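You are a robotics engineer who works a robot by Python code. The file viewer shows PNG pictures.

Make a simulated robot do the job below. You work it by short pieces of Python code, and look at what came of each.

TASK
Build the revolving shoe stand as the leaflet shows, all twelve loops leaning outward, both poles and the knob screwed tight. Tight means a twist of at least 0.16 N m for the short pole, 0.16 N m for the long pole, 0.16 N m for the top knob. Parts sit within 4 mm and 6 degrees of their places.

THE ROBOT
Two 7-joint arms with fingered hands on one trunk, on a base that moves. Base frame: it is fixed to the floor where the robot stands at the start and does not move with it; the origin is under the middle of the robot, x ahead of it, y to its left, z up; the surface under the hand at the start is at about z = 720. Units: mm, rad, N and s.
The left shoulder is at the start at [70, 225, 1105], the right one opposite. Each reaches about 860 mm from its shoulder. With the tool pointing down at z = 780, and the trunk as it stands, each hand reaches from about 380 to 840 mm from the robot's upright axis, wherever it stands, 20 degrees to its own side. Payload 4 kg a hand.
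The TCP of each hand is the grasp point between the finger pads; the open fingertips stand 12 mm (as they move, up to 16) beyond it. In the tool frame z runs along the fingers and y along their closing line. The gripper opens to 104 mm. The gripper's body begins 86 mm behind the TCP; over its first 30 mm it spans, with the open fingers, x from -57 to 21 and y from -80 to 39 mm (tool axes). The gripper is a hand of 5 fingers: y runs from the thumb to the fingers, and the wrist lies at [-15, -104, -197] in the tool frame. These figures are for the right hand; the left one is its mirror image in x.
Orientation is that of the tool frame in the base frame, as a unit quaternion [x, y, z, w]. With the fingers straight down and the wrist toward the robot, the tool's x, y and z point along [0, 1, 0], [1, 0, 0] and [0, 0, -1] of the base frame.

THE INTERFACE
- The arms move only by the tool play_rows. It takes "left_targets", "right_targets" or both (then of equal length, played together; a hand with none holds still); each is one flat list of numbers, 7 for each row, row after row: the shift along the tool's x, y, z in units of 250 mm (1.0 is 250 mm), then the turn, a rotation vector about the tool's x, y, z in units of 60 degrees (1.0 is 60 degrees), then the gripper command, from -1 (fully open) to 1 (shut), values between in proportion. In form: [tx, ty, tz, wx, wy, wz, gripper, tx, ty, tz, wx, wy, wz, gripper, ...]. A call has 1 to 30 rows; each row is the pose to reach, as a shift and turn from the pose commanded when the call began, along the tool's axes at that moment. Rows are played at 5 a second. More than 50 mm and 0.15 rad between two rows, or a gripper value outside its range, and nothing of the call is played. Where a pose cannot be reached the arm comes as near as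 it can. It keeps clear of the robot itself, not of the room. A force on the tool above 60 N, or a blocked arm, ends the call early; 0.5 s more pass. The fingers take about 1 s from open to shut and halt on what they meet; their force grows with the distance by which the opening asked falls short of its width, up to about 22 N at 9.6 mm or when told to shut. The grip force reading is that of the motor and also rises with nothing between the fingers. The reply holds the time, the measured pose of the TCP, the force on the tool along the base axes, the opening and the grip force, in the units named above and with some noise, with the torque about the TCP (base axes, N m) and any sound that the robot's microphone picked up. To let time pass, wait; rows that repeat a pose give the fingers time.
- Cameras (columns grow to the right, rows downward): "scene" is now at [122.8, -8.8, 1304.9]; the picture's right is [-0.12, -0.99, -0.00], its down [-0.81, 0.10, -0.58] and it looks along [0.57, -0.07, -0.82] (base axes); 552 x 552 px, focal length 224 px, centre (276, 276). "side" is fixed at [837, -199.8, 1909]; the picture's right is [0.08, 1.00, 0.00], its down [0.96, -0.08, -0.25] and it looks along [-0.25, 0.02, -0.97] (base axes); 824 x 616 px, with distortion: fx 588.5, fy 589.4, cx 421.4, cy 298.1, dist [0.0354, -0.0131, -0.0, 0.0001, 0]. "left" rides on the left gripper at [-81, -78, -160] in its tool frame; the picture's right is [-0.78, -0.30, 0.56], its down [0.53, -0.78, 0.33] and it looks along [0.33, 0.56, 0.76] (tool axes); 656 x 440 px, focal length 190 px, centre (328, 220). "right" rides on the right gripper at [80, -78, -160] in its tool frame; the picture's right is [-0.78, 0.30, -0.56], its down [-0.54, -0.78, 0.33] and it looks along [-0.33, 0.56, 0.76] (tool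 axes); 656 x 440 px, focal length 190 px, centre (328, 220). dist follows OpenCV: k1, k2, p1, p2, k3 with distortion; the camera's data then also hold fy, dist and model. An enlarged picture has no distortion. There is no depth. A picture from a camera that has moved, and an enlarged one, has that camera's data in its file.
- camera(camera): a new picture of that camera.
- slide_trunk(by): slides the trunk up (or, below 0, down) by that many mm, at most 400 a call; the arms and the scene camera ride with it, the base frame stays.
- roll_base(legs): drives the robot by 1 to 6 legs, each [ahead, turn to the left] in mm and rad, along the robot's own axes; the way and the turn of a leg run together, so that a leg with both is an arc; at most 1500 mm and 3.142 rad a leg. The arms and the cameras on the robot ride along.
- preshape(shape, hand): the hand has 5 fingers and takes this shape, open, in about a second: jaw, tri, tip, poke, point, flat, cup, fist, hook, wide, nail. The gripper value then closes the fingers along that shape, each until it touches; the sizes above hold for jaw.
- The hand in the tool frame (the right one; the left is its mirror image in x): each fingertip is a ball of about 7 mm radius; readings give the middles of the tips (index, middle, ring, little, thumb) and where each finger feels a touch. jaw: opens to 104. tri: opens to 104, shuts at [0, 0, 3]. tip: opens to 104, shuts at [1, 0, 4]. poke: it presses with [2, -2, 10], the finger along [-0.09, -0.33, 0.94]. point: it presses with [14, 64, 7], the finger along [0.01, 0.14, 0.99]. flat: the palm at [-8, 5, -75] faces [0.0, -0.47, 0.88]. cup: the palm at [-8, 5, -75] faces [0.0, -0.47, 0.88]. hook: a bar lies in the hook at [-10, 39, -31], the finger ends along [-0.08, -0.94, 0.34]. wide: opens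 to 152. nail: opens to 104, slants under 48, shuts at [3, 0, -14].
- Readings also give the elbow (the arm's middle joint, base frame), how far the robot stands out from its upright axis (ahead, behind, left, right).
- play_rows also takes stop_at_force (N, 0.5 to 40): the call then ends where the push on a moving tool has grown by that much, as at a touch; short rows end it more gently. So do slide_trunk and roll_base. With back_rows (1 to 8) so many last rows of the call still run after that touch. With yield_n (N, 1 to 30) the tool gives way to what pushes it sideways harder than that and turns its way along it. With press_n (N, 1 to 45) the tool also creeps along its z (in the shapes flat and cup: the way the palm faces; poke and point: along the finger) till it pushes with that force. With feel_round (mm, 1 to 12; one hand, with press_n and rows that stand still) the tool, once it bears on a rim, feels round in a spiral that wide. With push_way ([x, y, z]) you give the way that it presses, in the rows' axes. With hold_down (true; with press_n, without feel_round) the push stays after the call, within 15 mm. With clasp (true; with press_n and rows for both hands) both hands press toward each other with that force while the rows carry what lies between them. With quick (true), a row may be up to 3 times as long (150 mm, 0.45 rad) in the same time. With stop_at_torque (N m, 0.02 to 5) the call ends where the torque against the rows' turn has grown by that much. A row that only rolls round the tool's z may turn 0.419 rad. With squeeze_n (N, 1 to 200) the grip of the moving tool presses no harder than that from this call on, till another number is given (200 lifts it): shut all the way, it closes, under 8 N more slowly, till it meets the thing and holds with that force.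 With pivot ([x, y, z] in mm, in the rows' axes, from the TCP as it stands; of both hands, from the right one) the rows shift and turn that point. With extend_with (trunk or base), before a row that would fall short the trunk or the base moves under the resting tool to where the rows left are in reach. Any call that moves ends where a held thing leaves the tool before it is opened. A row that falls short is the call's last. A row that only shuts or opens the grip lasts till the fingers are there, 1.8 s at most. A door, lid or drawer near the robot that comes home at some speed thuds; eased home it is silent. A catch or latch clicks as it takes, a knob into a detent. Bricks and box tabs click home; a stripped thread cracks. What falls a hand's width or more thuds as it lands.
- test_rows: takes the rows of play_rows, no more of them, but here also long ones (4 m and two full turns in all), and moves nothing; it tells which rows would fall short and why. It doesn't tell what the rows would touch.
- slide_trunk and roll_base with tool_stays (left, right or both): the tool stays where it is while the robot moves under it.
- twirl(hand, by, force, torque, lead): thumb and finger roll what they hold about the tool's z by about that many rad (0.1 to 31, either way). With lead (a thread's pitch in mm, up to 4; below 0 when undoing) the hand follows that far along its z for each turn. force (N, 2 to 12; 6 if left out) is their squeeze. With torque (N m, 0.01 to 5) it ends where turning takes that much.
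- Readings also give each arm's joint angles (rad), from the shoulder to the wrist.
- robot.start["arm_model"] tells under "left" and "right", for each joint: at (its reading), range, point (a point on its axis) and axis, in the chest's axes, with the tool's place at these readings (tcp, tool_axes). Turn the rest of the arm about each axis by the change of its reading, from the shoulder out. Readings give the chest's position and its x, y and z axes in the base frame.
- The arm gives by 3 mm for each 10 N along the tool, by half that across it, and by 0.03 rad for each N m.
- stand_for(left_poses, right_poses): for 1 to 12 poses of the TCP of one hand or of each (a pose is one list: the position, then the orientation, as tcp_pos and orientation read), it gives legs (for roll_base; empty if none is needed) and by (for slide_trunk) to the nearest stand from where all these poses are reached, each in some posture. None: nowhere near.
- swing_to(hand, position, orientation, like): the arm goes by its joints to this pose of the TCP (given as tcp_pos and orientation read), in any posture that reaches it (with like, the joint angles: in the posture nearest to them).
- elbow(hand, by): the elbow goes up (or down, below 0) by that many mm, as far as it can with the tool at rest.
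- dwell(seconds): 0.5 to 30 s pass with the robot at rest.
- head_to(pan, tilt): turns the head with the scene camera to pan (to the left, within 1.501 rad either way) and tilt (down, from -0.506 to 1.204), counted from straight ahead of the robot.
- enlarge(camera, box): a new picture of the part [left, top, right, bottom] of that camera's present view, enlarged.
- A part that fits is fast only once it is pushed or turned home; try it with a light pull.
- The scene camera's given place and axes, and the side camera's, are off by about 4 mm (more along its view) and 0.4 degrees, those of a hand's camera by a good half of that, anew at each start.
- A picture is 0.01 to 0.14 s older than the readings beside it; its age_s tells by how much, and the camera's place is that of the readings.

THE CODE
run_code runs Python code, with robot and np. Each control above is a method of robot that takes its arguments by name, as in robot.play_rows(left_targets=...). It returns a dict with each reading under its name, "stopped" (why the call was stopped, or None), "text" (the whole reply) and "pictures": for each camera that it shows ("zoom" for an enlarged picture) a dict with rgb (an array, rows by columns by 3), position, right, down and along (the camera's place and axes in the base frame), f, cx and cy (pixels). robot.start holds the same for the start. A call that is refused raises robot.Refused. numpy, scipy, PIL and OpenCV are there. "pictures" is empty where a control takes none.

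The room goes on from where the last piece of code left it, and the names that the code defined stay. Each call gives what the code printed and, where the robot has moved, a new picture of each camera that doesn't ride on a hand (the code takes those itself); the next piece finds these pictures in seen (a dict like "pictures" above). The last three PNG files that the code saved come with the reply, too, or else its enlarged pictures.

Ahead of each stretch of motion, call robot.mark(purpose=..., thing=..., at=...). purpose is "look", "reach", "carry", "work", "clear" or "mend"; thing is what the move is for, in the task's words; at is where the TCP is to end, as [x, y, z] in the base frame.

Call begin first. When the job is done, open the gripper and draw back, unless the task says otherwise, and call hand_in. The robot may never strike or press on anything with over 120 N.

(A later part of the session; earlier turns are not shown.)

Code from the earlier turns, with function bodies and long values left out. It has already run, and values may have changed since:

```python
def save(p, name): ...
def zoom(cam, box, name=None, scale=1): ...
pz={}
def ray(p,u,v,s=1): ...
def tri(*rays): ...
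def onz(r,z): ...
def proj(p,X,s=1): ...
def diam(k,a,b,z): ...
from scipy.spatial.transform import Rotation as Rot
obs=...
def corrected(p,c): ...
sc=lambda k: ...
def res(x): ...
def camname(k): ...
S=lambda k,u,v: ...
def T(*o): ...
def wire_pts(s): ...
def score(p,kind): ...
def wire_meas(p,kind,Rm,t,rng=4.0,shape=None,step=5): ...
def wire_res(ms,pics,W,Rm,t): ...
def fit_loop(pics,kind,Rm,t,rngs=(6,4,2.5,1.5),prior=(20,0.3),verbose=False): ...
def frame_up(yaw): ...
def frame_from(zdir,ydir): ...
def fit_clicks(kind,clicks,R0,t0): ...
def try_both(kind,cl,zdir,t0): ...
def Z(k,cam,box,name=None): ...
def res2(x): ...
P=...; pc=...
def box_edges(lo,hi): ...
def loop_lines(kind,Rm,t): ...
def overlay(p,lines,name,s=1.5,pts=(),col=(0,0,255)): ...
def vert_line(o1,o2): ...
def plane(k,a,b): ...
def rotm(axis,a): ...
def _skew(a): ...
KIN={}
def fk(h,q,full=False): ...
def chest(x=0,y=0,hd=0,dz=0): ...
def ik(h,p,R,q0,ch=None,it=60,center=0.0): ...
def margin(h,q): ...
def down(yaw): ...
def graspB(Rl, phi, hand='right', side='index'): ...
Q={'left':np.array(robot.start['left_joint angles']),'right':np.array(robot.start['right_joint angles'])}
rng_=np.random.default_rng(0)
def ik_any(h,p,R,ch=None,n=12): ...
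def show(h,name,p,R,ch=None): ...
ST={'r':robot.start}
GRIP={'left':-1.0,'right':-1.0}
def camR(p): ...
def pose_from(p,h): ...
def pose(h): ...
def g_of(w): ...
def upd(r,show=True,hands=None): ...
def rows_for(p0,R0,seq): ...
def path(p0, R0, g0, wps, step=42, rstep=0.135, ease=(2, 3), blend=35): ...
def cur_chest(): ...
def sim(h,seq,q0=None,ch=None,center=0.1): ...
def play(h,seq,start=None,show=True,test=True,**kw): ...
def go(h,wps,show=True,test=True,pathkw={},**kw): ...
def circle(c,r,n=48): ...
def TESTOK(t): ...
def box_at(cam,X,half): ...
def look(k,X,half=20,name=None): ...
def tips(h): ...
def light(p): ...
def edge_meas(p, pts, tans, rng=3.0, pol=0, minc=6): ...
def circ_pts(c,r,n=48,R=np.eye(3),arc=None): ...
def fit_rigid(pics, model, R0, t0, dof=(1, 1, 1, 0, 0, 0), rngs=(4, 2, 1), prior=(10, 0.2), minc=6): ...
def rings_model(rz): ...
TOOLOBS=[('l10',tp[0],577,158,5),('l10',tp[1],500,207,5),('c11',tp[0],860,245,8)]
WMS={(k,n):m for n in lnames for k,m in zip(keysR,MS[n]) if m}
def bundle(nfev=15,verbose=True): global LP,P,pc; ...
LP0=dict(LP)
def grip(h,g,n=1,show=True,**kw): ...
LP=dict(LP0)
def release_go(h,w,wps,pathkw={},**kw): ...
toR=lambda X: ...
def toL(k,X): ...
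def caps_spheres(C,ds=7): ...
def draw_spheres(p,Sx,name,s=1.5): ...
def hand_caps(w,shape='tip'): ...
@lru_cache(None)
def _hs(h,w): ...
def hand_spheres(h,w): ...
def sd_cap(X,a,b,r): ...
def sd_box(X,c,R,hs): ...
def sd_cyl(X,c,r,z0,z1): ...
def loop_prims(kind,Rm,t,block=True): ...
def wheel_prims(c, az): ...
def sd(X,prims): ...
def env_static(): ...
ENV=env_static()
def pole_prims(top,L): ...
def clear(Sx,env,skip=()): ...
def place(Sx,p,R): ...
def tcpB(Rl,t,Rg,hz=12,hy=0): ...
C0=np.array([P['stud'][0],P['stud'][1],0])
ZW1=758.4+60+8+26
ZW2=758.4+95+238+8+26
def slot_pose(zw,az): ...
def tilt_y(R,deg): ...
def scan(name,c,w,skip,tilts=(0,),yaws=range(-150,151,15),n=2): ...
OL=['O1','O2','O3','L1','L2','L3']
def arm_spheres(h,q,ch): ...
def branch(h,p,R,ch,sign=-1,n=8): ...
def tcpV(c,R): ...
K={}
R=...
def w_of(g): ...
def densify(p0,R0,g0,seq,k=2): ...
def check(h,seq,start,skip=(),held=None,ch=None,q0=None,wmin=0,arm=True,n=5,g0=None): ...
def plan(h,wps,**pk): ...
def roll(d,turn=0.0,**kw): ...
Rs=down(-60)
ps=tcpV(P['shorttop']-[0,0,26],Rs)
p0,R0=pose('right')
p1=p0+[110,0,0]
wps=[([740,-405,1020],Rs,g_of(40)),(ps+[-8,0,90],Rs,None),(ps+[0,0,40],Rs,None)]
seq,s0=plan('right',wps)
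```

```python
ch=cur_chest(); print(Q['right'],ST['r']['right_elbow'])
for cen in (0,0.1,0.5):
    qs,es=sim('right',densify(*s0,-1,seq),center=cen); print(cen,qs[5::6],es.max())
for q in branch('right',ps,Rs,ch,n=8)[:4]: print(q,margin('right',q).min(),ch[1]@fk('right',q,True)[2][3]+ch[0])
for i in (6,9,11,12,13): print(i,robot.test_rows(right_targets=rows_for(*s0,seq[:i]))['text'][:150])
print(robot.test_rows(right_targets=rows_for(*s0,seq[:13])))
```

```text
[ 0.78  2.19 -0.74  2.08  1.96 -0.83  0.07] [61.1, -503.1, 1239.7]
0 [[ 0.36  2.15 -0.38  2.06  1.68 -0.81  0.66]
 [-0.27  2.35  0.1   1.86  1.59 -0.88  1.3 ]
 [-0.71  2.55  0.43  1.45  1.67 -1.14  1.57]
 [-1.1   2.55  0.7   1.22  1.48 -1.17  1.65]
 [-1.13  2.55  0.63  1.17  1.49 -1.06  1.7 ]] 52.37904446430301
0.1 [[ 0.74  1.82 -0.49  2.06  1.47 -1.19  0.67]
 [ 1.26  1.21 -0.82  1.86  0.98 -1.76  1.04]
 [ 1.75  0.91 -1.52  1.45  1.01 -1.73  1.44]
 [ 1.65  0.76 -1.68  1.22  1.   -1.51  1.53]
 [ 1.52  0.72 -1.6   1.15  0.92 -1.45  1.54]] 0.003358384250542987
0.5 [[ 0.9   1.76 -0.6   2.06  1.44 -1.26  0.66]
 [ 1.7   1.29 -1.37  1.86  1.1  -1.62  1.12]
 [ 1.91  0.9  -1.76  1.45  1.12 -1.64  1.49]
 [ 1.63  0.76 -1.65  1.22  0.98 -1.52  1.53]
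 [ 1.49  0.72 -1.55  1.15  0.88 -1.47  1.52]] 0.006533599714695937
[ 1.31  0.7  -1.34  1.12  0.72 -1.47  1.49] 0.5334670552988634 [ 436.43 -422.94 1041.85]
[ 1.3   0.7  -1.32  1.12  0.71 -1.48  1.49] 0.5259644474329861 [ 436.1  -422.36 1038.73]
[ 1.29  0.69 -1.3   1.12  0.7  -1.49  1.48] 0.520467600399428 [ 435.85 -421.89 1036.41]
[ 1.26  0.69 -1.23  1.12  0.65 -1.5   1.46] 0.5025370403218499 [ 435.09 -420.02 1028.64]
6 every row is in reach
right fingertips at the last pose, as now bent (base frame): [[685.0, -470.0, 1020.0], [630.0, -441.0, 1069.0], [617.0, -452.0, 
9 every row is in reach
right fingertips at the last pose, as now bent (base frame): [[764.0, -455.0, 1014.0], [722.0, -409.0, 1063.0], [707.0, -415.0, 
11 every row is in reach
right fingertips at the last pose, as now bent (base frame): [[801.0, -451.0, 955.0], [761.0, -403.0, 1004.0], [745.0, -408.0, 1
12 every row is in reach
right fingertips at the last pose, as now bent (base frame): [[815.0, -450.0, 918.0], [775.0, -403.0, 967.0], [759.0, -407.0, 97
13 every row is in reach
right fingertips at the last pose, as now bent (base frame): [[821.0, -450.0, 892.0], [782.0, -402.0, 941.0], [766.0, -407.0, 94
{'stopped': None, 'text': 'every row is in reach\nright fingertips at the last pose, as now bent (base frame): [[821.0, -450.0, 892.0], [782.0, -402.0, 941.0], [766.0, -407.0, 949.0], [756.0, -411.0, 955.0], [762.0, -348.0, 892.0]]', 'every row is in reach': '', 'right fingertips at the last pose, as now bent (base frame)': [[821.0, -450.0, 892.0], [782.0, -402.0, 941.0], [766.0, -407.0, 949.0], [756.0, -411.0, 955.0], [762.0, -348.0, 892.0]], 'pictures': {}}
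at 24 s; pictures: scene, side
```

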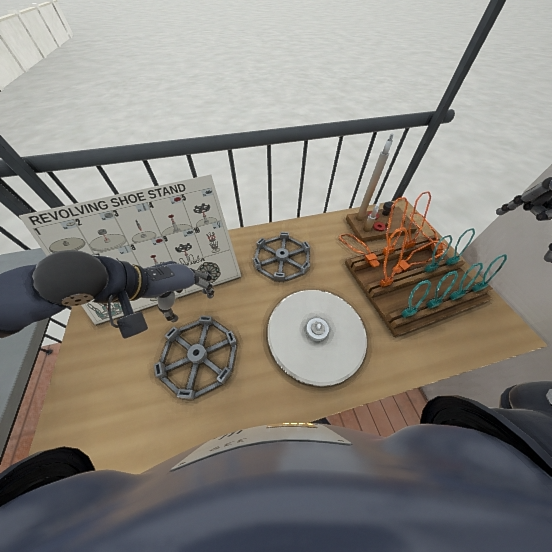

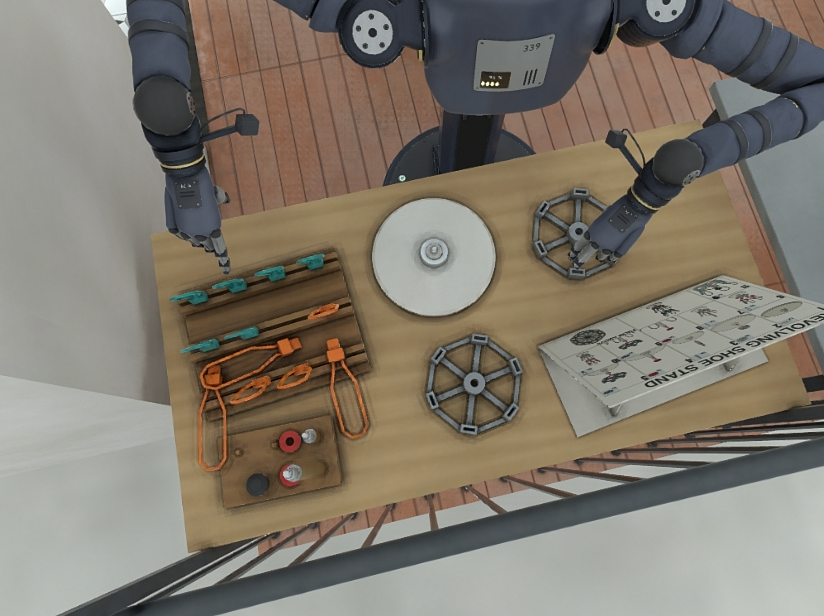

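```python
def sim(h,seq,q0=None,ch=None,center=0.0):
    q=Q[h] if q0 is None else q0; ch=ch or cur_chest(); qs=[];es=[]
    for p,R,g in seq:
        q,e=ik(h,p,R,q,ch,it=25,center=center); qs.append(q); es.append(e)
    return np.array(qs),np.array(es)
def check_swing(h,q1,skip=(),held=None,n=5,w=None):
    ch=cur_chest(); best={}; tr=[]
    for i,t in enumerate(np.linspace(0,1,25)):
        q=Q[h]+(q1-Q[h])*t; p,R=fk(h,q); p=ch[1]@p+ch[0]; R=ch[1]@R; tr.append(p.round().tolist())
        parts={'hand':place(hand_spheres(h,w or w_of(GRIP[h])),p,R),'arm':arm_spheres(h,q,ch)}
        if held is not None: parts['held']=place(held,p,R)
        for pn,Sx in parts.items():
            for v,nm in clear(Sx,ENV,skip):
                if v<best.get((pn,nm),(1e9,))[0]: best[(pn,nm)]=(v,i)
    print(tr[::4],[f'{a}-{b}:{v}@{i}' for (a,b),(v,i) in sorted(best.items(),key=lambda x:x[1])[:n]])
def swing(h,p,R,q):
    return upd(robot.swing_to(hand=h,position=[float(x) for x in p],orientation=Rot.from_matrix(R).as_quat().tolist(),like=[float(x) for x in q]),True,[h])
pa=np.array([735,-395,1010.]); qa,e=ik('right',pa,Rs,[1.5,0.8,-1.5,1.4,0.9,-1.6,1.5],ch,center=0.3); print(qa,e); check_swing('right',qa)
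wps=[(ps+[-10,0,95],Rs,g_of(40)),(ps+[0,0,40],Rs,None)]
check('right',path(pa,Rs,-1,wps),(pa,Rs),q0=qa)
swing('right',pa,Rs,qa)
seq,s0=plan('right',wps); print(check('right',seq,s0)); r=play('right',seq,s0)
```

```text
[ 1.9   0.85 -1.76  1.43  1.13 -1.67  1.55] 0.00043076874568870674
[[477.0, -487.0, 1025.0], [501.0, -494.0, 983.0], [539.0, -481.0, 945.0], [586.0, -456.0, 921.0], [637.0, -429.0, 920.0], [689.0, -408.0, 947.0], [735.0, -395.0, 1010.0]] ['hand-O3:5.3@19', 'hand-O2:8.3@19', 'hand-O1:16.2@17', 'hand-T5:29.1@11', 'hand-T2:58.7@10']
7 rows; ik err 0.0 min margin 0.35 j 6 | ['hand-short:18.3@6', 'hand-long:21.2@6', 'hand-O2:25.1@4', 'hand-O3:37.8@4', 'hand-rail:99.8@6']
t 27.4 stopped: None
   right_tcp_pos: [734.4, -393.7, 1010.8]
   right_contact_force: [-0.3, 0.1, 0.3]
   right_wrist_torque: [-0.03, -0.04, -0.03]
   right_width: 103.9
   right_finger_force: 0.0
   right_fingertips: [[0.1, 58.0, 1.7], [-9.5, -3.4, -47.2], [-24.5, -6.5, -55.3], [-36.4, -7.5, -61.0], [-0.1, -59.9, 2.5]]
   right_joint angles: [1.836, 0.862, -1.665, 1.436, 1.075, -1.709, 1.539]
7 rows; ik err 0.0 min margin 0.31 j 6 | ['hand-short:18.3@6', 'hand-long:21.2@6', 'hand-O2:25.1@4', 'hand-O3:37.8@4', 'hand-rail:99.8@6']
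[ 1.59  0.72 -1.73  1.15  0.99 -1.41  1.57]
t 29.3 stopped: None
   right_tcp_pos: [795.2, -400.9, 870.6]
   right_contact_force: [0.1, 0.5, -0.2]
   right_wrist_torque: [-0.01, -0.01, 0.01]
   right_width: 39.5
   right_finger_force: 0.0
   right_fingertips: [[1.2, 25.2, 4.6], [-8.3, -3.8, -47.4], [-24.7, -6.5, -55.8], [-35.5, -7.8, -62.0], [-0.6, -26.7, 3.6]]
   right_joint angles: [1.58, 0.719, -1.712, 1.148, 0.984, -1.415, 1.557]
   right joints allow a turn about the tool's z of: [0.698, -2.094]
at 29 s; pictures: scene, side
```

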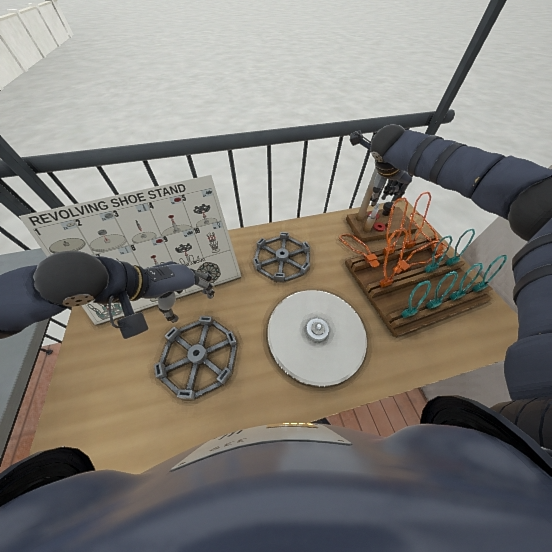

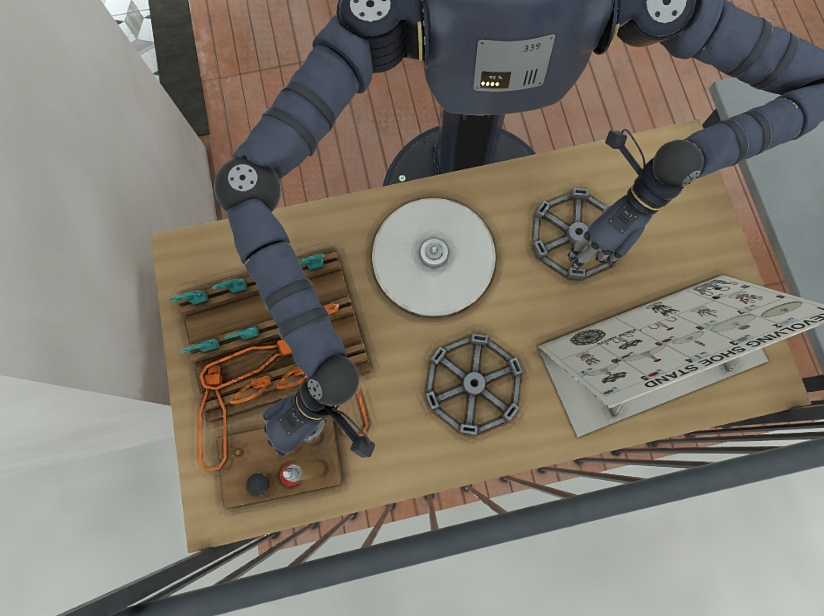

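```python
pR,RR=pose('right'); tp=tips('right')
look('r15',np.r_[tp[[0,4]],[P['shorttop'],P['shorttop']-[0,0,111]]],25)
look('r16',[P['shorttop']],200)
look('c16',[LP['O2'][2],LP['O3'][2]+[0,0,160],LP['O1'][2],P['shorttop'],LP['T4'][2]],10)
def pole_lines(top,L,R=np.eye(3)):
    out=[]
    for r,z in((4,0),(5,-1.2),(7.8,-17.5),(7.8,-51),(12.5,-51),(12.5,-L)):
        X,_=circ_pts(top+R@[0,0,z],r,32,R); out+=[(X[i],X[(i+1)%32]) for i in range(32)]
    return out
allL=sum([loop_lines(*LP[n]) for n in LP],[])+pole_lines(P['shorttop'],111)+pole_lines(P['longtop'],290)+circle(P['washer1'],20)+circle(P['washer2'],20)+circle(P['knobtop'],12)
overlay(pc['r15'],allL,'a.png',2,pts=tp); overlay(pc['r16'],allL,'b.png',2,pts=[P[n] for n in P]); overlay(pc['c16'],allL,'c.png',2,pts=tp)
```

```text
at 29 s; pictures: a.png, b.png, c.png
```

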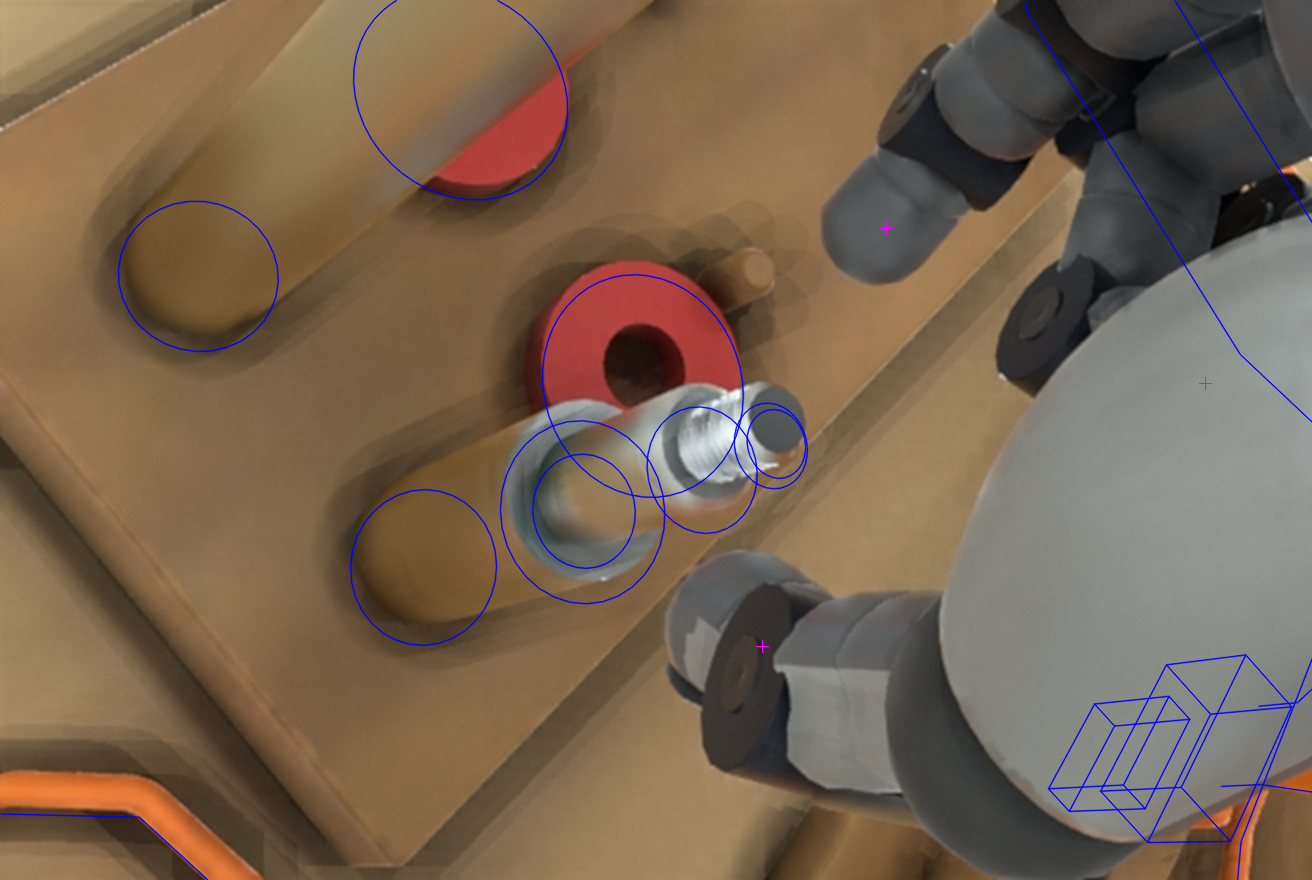

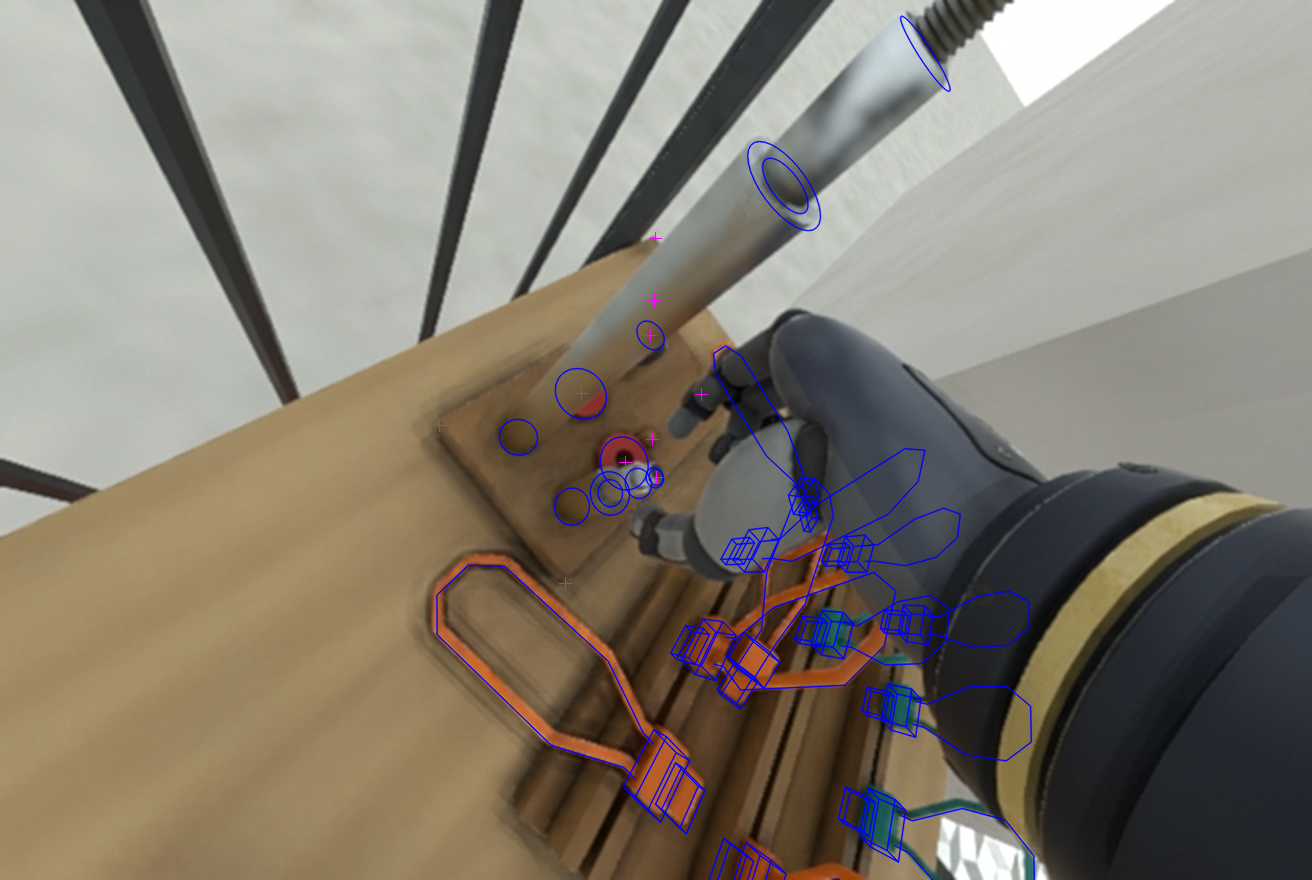

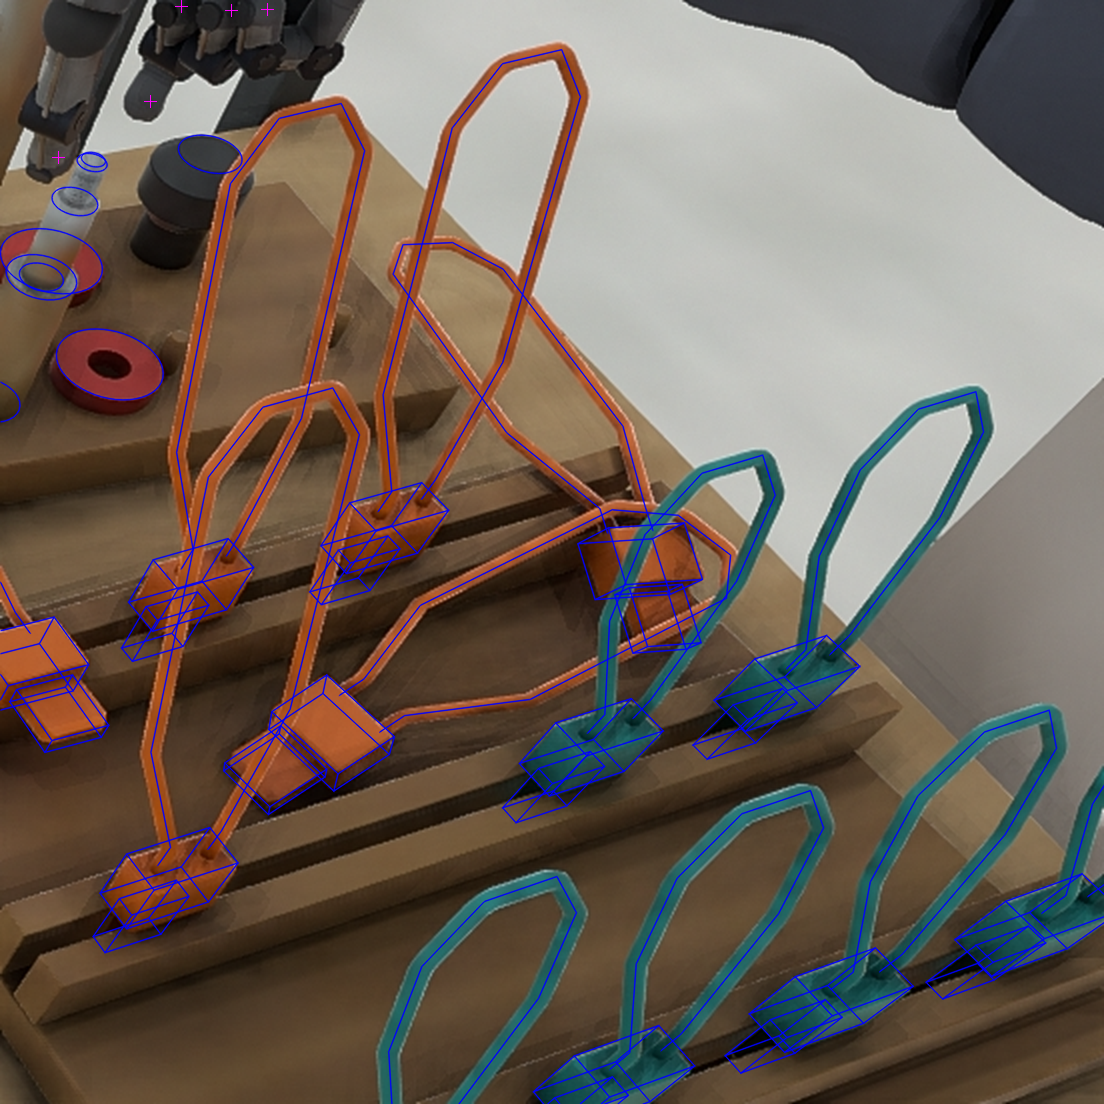

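```python
obs['shorttop']+=[('r15',775,425),('c16',91,161)]; obs['washer1']+=[('r15',643,365),('c16',108,364)]; obs['peg2']+=[('r15',759,270)]; obs['knobtop']+=[('c16',209,154)]
TOOLOBS+=[('r15',tp[0],875,232,8),('c16',tp[0],147,98,4),('r14',np.array([0.6,58.3,3.4])@pose_from(pz['r14'],'right')[1].T+pose_from(pz['r14'],'right')[0],734,150,7)]
for k,ns in(('r16',['L1']),('r15',['L1']),('c16',list(LP))):
    for n in ns:
        m=wire_meas(pc[k],*LP0[n],rng=4 if k[0]=='r' else 1.5,step=8)
        if m: WMS[(k,n)]=m
P.pop('washer2',None); bundle(); LP=dict(LP0); P['washer2']=onz(S('s4',727,585),P['washer1'][2])
allL=sum([loop_lines(*LP[n]) for n in LP],[])+pole_lines(P['shorttop'],111)+pole_lines(P['longtop'],290)+circle(P['washer1'],20)+circle(P['washer2'],20)+circle(P['knobtop'],12)
overlay(pc['r15'],allL,'a.png',2,pts=tp)
# camera-derived tool pose against the readings
print(pR,ST['r']['right_tcp_pos'],Rot.from_matrix(RR).as_quat(),ST['r']['right_orientation'])
```

```text
rms 0.39302632171784857
side [ 0.15  3.59 -5.81] [ 0.04 -0.14 -0.08]
scene [ 0.7  -1.41  0.57] [ 0.09  0.04 -0.17]
left [-0.15  0.11  0.38] [-0.23  0.15  0.14]
right [-1.9   2.19 -1.32] [-0.16  0.07  0.35]
ring [360.8  370.38 736.62] [ 0.09 -0.86 -0.32]
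stud [ 442.9  -143.07  774.26] [-0.19 -1.04 -0.15]
Bhub [419.2  166.06 745.46] [ 0.13 -0.89 -0.4 ]
Ahub [717.66 -86.95 744.98] [ 0.4  -1.46 -0.5 ]
shorttop [ 794.86 -403.76  853.14] [ 0.24 -1.9  -0.25]
knobtop [ 871.87 -506.22  789.97] [ 0.58 -2.42 -0.38]
sd stud [0.47 0.37 0.86]
[ 795.28 -402.25  869.63] [795.2, -400.9, 870.6] [ 0.97  0.26 -0.   -0.  ] [0.965, 0.262, -0.002, -0.001]
at 29 s; pictures: a.png
```

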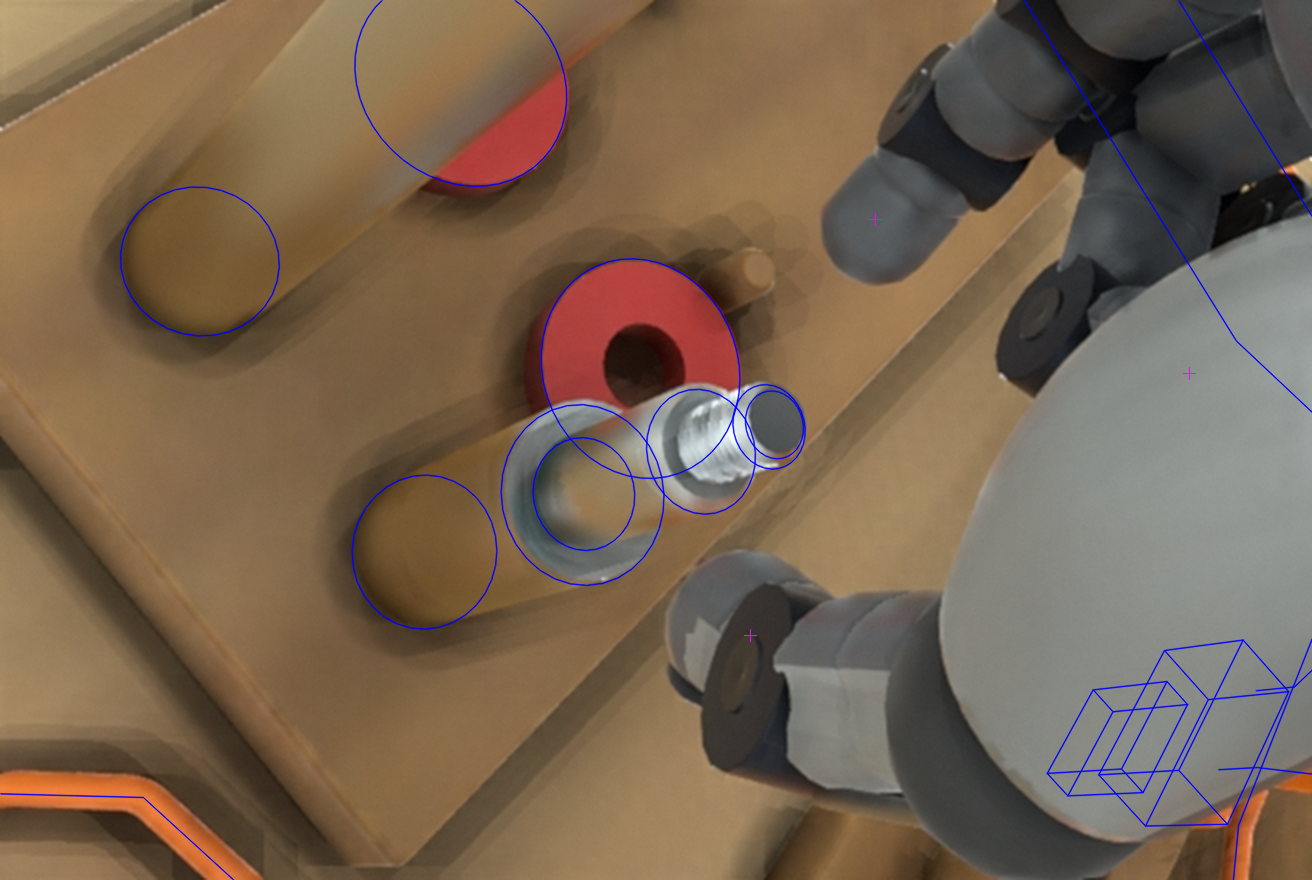

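```python
ps=tcpV(P['shorttop']-[0,0,23],Rs)
r=go('right',[(ps+[0,0,22],Rs,g_of(32)),(ps,Rs,None)],pathkw=dict(step=16,blend=6),show=False); print(r['stopped'],r['right_contact_force'],pose('right')[0]-ps)
if not r['stopped']: r=grip('right',1,squeeze_n=14)
pR,RR=pose('right'); tp=tips('right')
look('r17',np.r_[tp[[0,4]],[P['shorttop'],P['shorttop']-[0,0,111]]],15); overlay(pc['r17'],pole_lines(P['shorttop'],111),'a.png',2,pts=tp)
look('c17',[P['shorttop'],P['shorttop']-[0,0,111]],8); overlay(pc['c17'],pole_lines(P['shorttop'],111),'b.png',2,pts=tp)
```

```text
None [0.0, -0.3, 0.3] [0.08 0.16 0.29]
t 32.4 stopped: None
   right_tcp_pos: [793.8, -402.4, 834.5]
   right_contact_force: [0.3, -0.2, 0.1]
   right_mean force: [0.15, 0.1, -0.01]
   right_wrist_torque: [0.0, -0.02, 0.01]
   right_width: 12.8
   right_finger_force: 13.6
   right_fingertips: [[1.9, 13.0, 3.2], [-9.0, -2.5, -53.2], [-25.0, -6.9, -59.5], [-35.9, -8.7, -66.4], [-0.3, -11.3, 1.5]]
   right_touch: [[0.7, 8.2, 4.0], -, -, -, [-0.1, -7.2, 2.8]]
   right_joint angles: [1.525, 0.71, -1.742, 1.133, 0.962, -1.353, 1.613]
   right joints allow a turn about the tool's z of: [0.698, -2.094]
at 32 s; pictures: scene, side, a.png, b.png
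```

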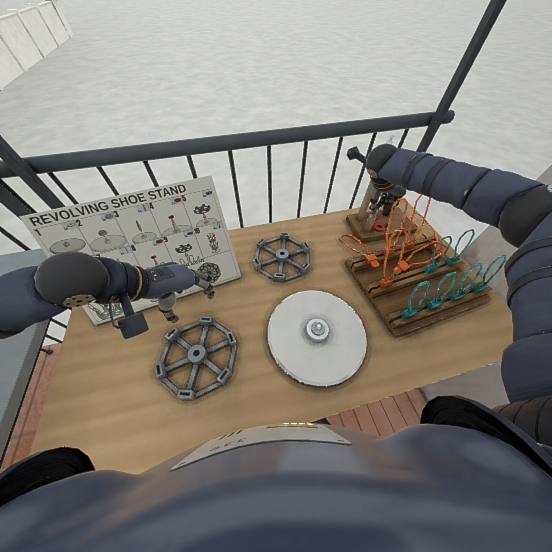

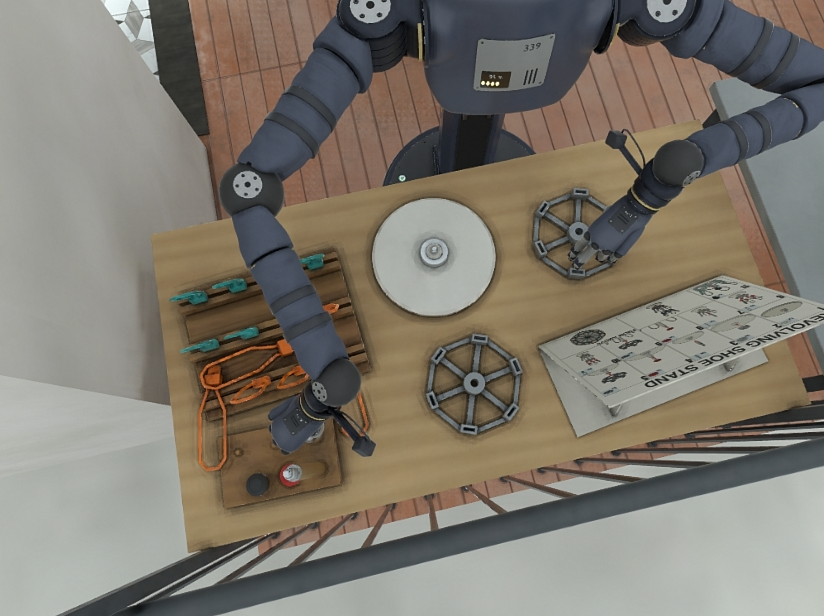

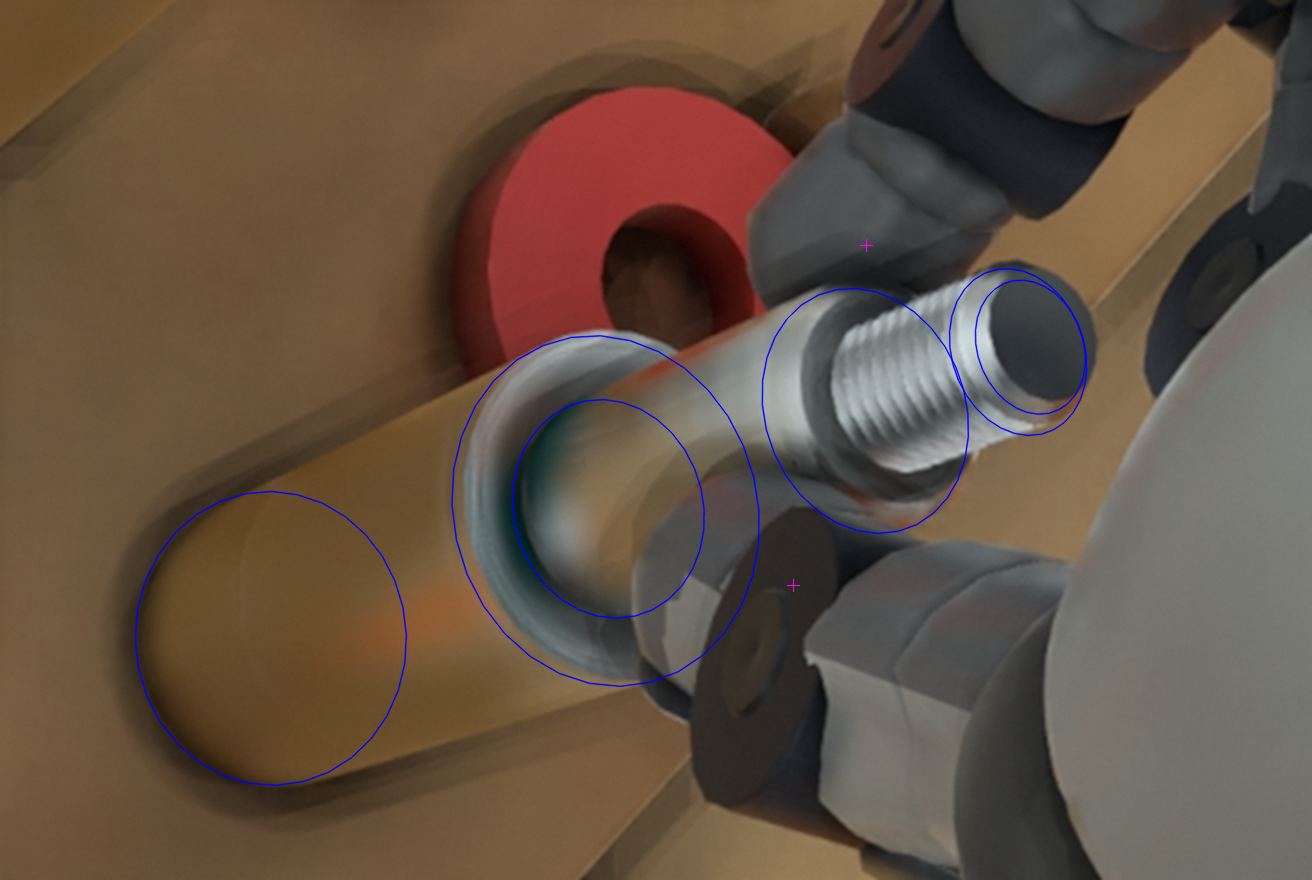

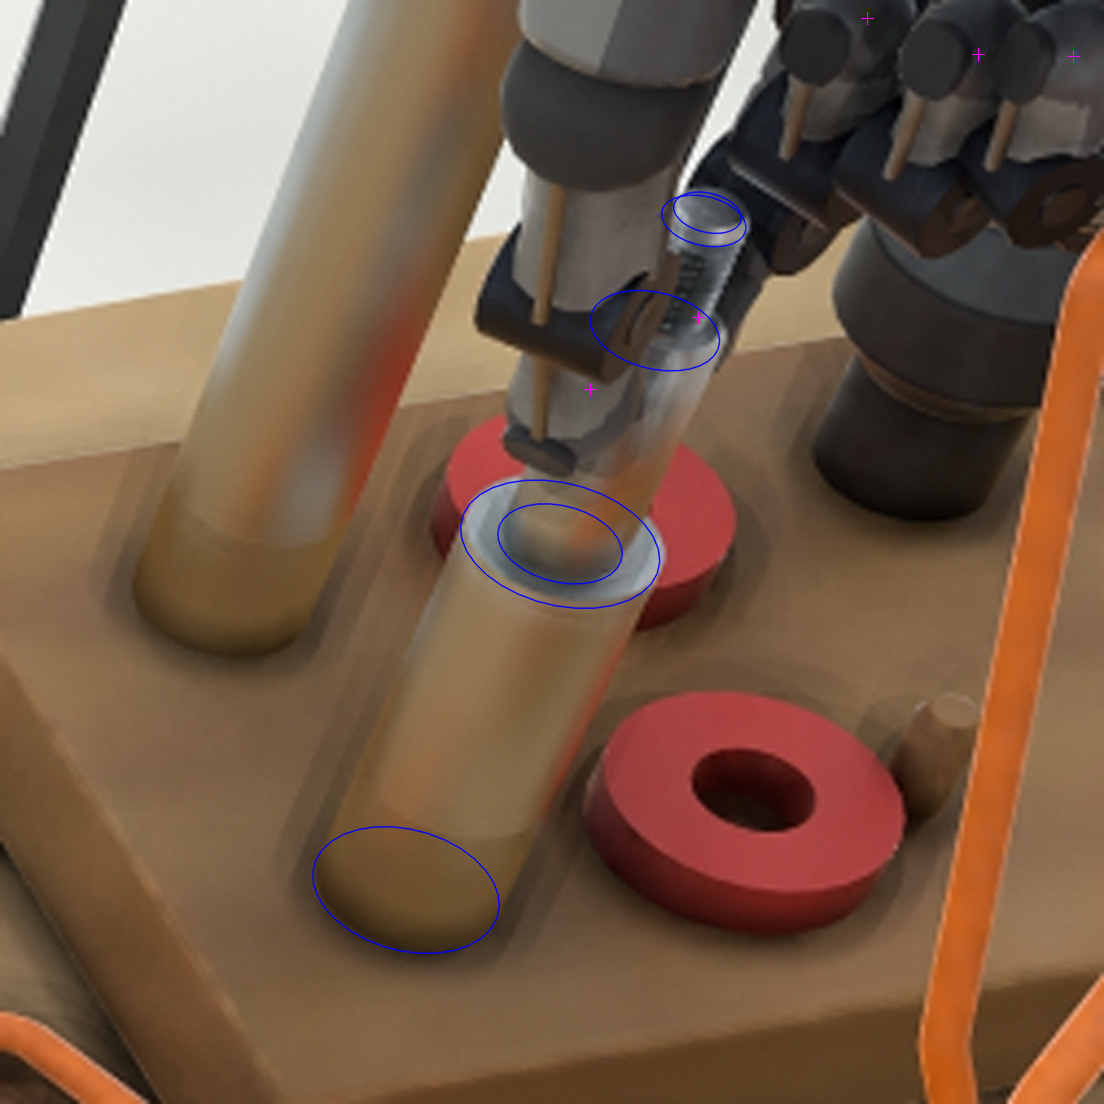

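```python
def check(h,seq,start,skip=(),held=None,ch=None,q0=None,wmin=0,arm=True,n=5,g0=None,need=None):
    ch=ch or cur_chest(); D=densify(start[0],start[1],GRIP[h] if g0 is None else g0,seq); qs,es=sim(h,D,q0,ch); best={}
    for i,((p,R,g),q) in enumerate(zip(D,qs)):
        parts={'hand':place(hand_spheres(h,max(w_of(g),wmin)),p,R)}
        if held is not None: parts['held']=place(held,p,R)
        if arm: parts['arm']=arm_spheres(h,q,ch)
        for pn,Sx in parts.items():
            for v,nm in clear(Sx,ENV,skip):
                if v<best.get((pn,nm),(1e9,))[0]: best[(pn,nm)]=(v,i//2)
    mg=np.array([margin(h,q) for q in qs]); srt=sorted(best.items(),key=lambda x:x[1])
    print(len(seq),'rows; ik err',es.max().round(1),'margin',mg.min().round(2),'j',mg.min(0).argmin()+1,'|',[f'{a}-{b}:{v}@{i}' for (a,b),(v,i) in srt[:n]],'q',qs[-1])
    if need is not None and (srt[0][1][0]<need or es.max()>2): raise RuntimeError('too close')
    return qs[-1]
def move(h,wps,need=5,skip=(),held=None,wmin=0,show=True,pk={},**kw):
    seq,s0=plan(h,wps,**pk); check(h,seq,s0,skip,held,wmin=wmin,need=need); return play(h,seq,s0,show,**kw)
ENV.pop('short')
heldP=caps_spheres([(np.array([0.5,0,43.]),np.array([0.5,0,79.]),12.5)])
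p0,R0=pose('right'); Rp=down(35); tgt=tcpV(P['stud']+[0,0,88+7],Rp)
w1=[(p0+[0,0,50],Rs,None),([760,-290,905],down(-50),None),([640,-215,905],down(-10),None)]
w2=[(tgt+[0,0,25],Rp,None),(tgt,Rp,None)]
seq,s0=plan('right',w1,blend=15); q1=check('right',seq,s0,['board'],heldP,wmin=13,need=5)
p1=np.array([640-135,-215,905.]); check('right',path(p1,down(-10),1,w2,rstep=0.14),(p1,down(-10)),(),heldP,ch=chest(-26,0,0,0),q0=q1,wmin=13,need=5)
robot.mark(purpose='carry',thing='short pole',at=tgt.round().tolist())
r=play('right',seq,s0,show=False); print(r['stopped'],r['right_width'],r['right_contact_force'])
roll(-135)
r=move('right',w2,held=heldP,wmin=13,pk=dict(blend=15))
pR,RR=pose('right'); top=pR+RR@[0.5,0,-19.5]
look('r18',[top,P['stud']-[0,0,16]],15); look('c18',[top,P['stud']-[0,0,16]],8); look('l18',[top,P['stud']-[0,0,16]],12)
L=pole_lines(top,111,RR@np.diag([1,-1,-1]))+circle(P['stud'],4)+circle(P['stud']-[0,0,16],17.7)
for k,n in zip(['r18','c18','l18'],'abc'): overlay(pc[k],L,n+'.png',2)
```

```text
12 rows; ik err 0.0 margin 0.42 j 4 | ['hand-long:21.1@2', 'hand-O2:21.5@0', 'held-table:29.4@0', 'hand-O3:33.0@0', 'held-long:34.8@0'] q [ 1.68  0.95 -1.72  2.09  0.96 -1.35  1.41]
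9 rows; ik err 0.0 margin 0.3 j 4 | ['held-base:22.9@8', 'held-table:61.3@8', 'hand-O1:98.4@0', 'hand-base:102.9@8', 'held-rack:121.0@0'] q [ 1.62  1.01 -1.76  2.21  1.08 -0.93  0.76]
None 11.8 [1.6, 0.5, -1.4]
rolled None [-29.4, 1.2, -0.001] [-26.8, -0.1, 1103.6]
10 rows; ik err 0.0 margin 0.3 j 4 | ['held-base:22.9@9', 'held-table:61.3@9', 'hand-O1:100.4@0', 'hand-base:102.9@9', 'held-rack:121.9@0'] q [ 1.62  1.01 -1.75  2.21  1.08 -0.93  0.75]
t 39.3 stopped: None
   right_tcp_pos: [445.6, -142.4, 871.8]
   right_contact_force: [0.3, -0.5, -1.5]
   right_wrist_torque: [0.01, 0.0, 0.0]
   right_width: 11.2
   right_finger_force: 14.2
   right_fingertips: [[1.0, 12.4, 3.6], [-9.4, -1.5, -58.2], [-24.6, -4.6, -66.5], [-37.4, -6.6, -71.1], [-0.4, -11.8, 3.2]]
   right_touch: [[-0.2, 8.3, 3.6], -, -, -, [-1.7, -6.8, 3.2]]
   right_joint angles: [1.604, 1.014, -1.738, 2.208, 1.072, -0.929, 0.756]
   right joints allow a turn about the tool's z of: [2.269, -3.491]
at 39 s; pictures: scene, side, a.png, b.png, c.png
```

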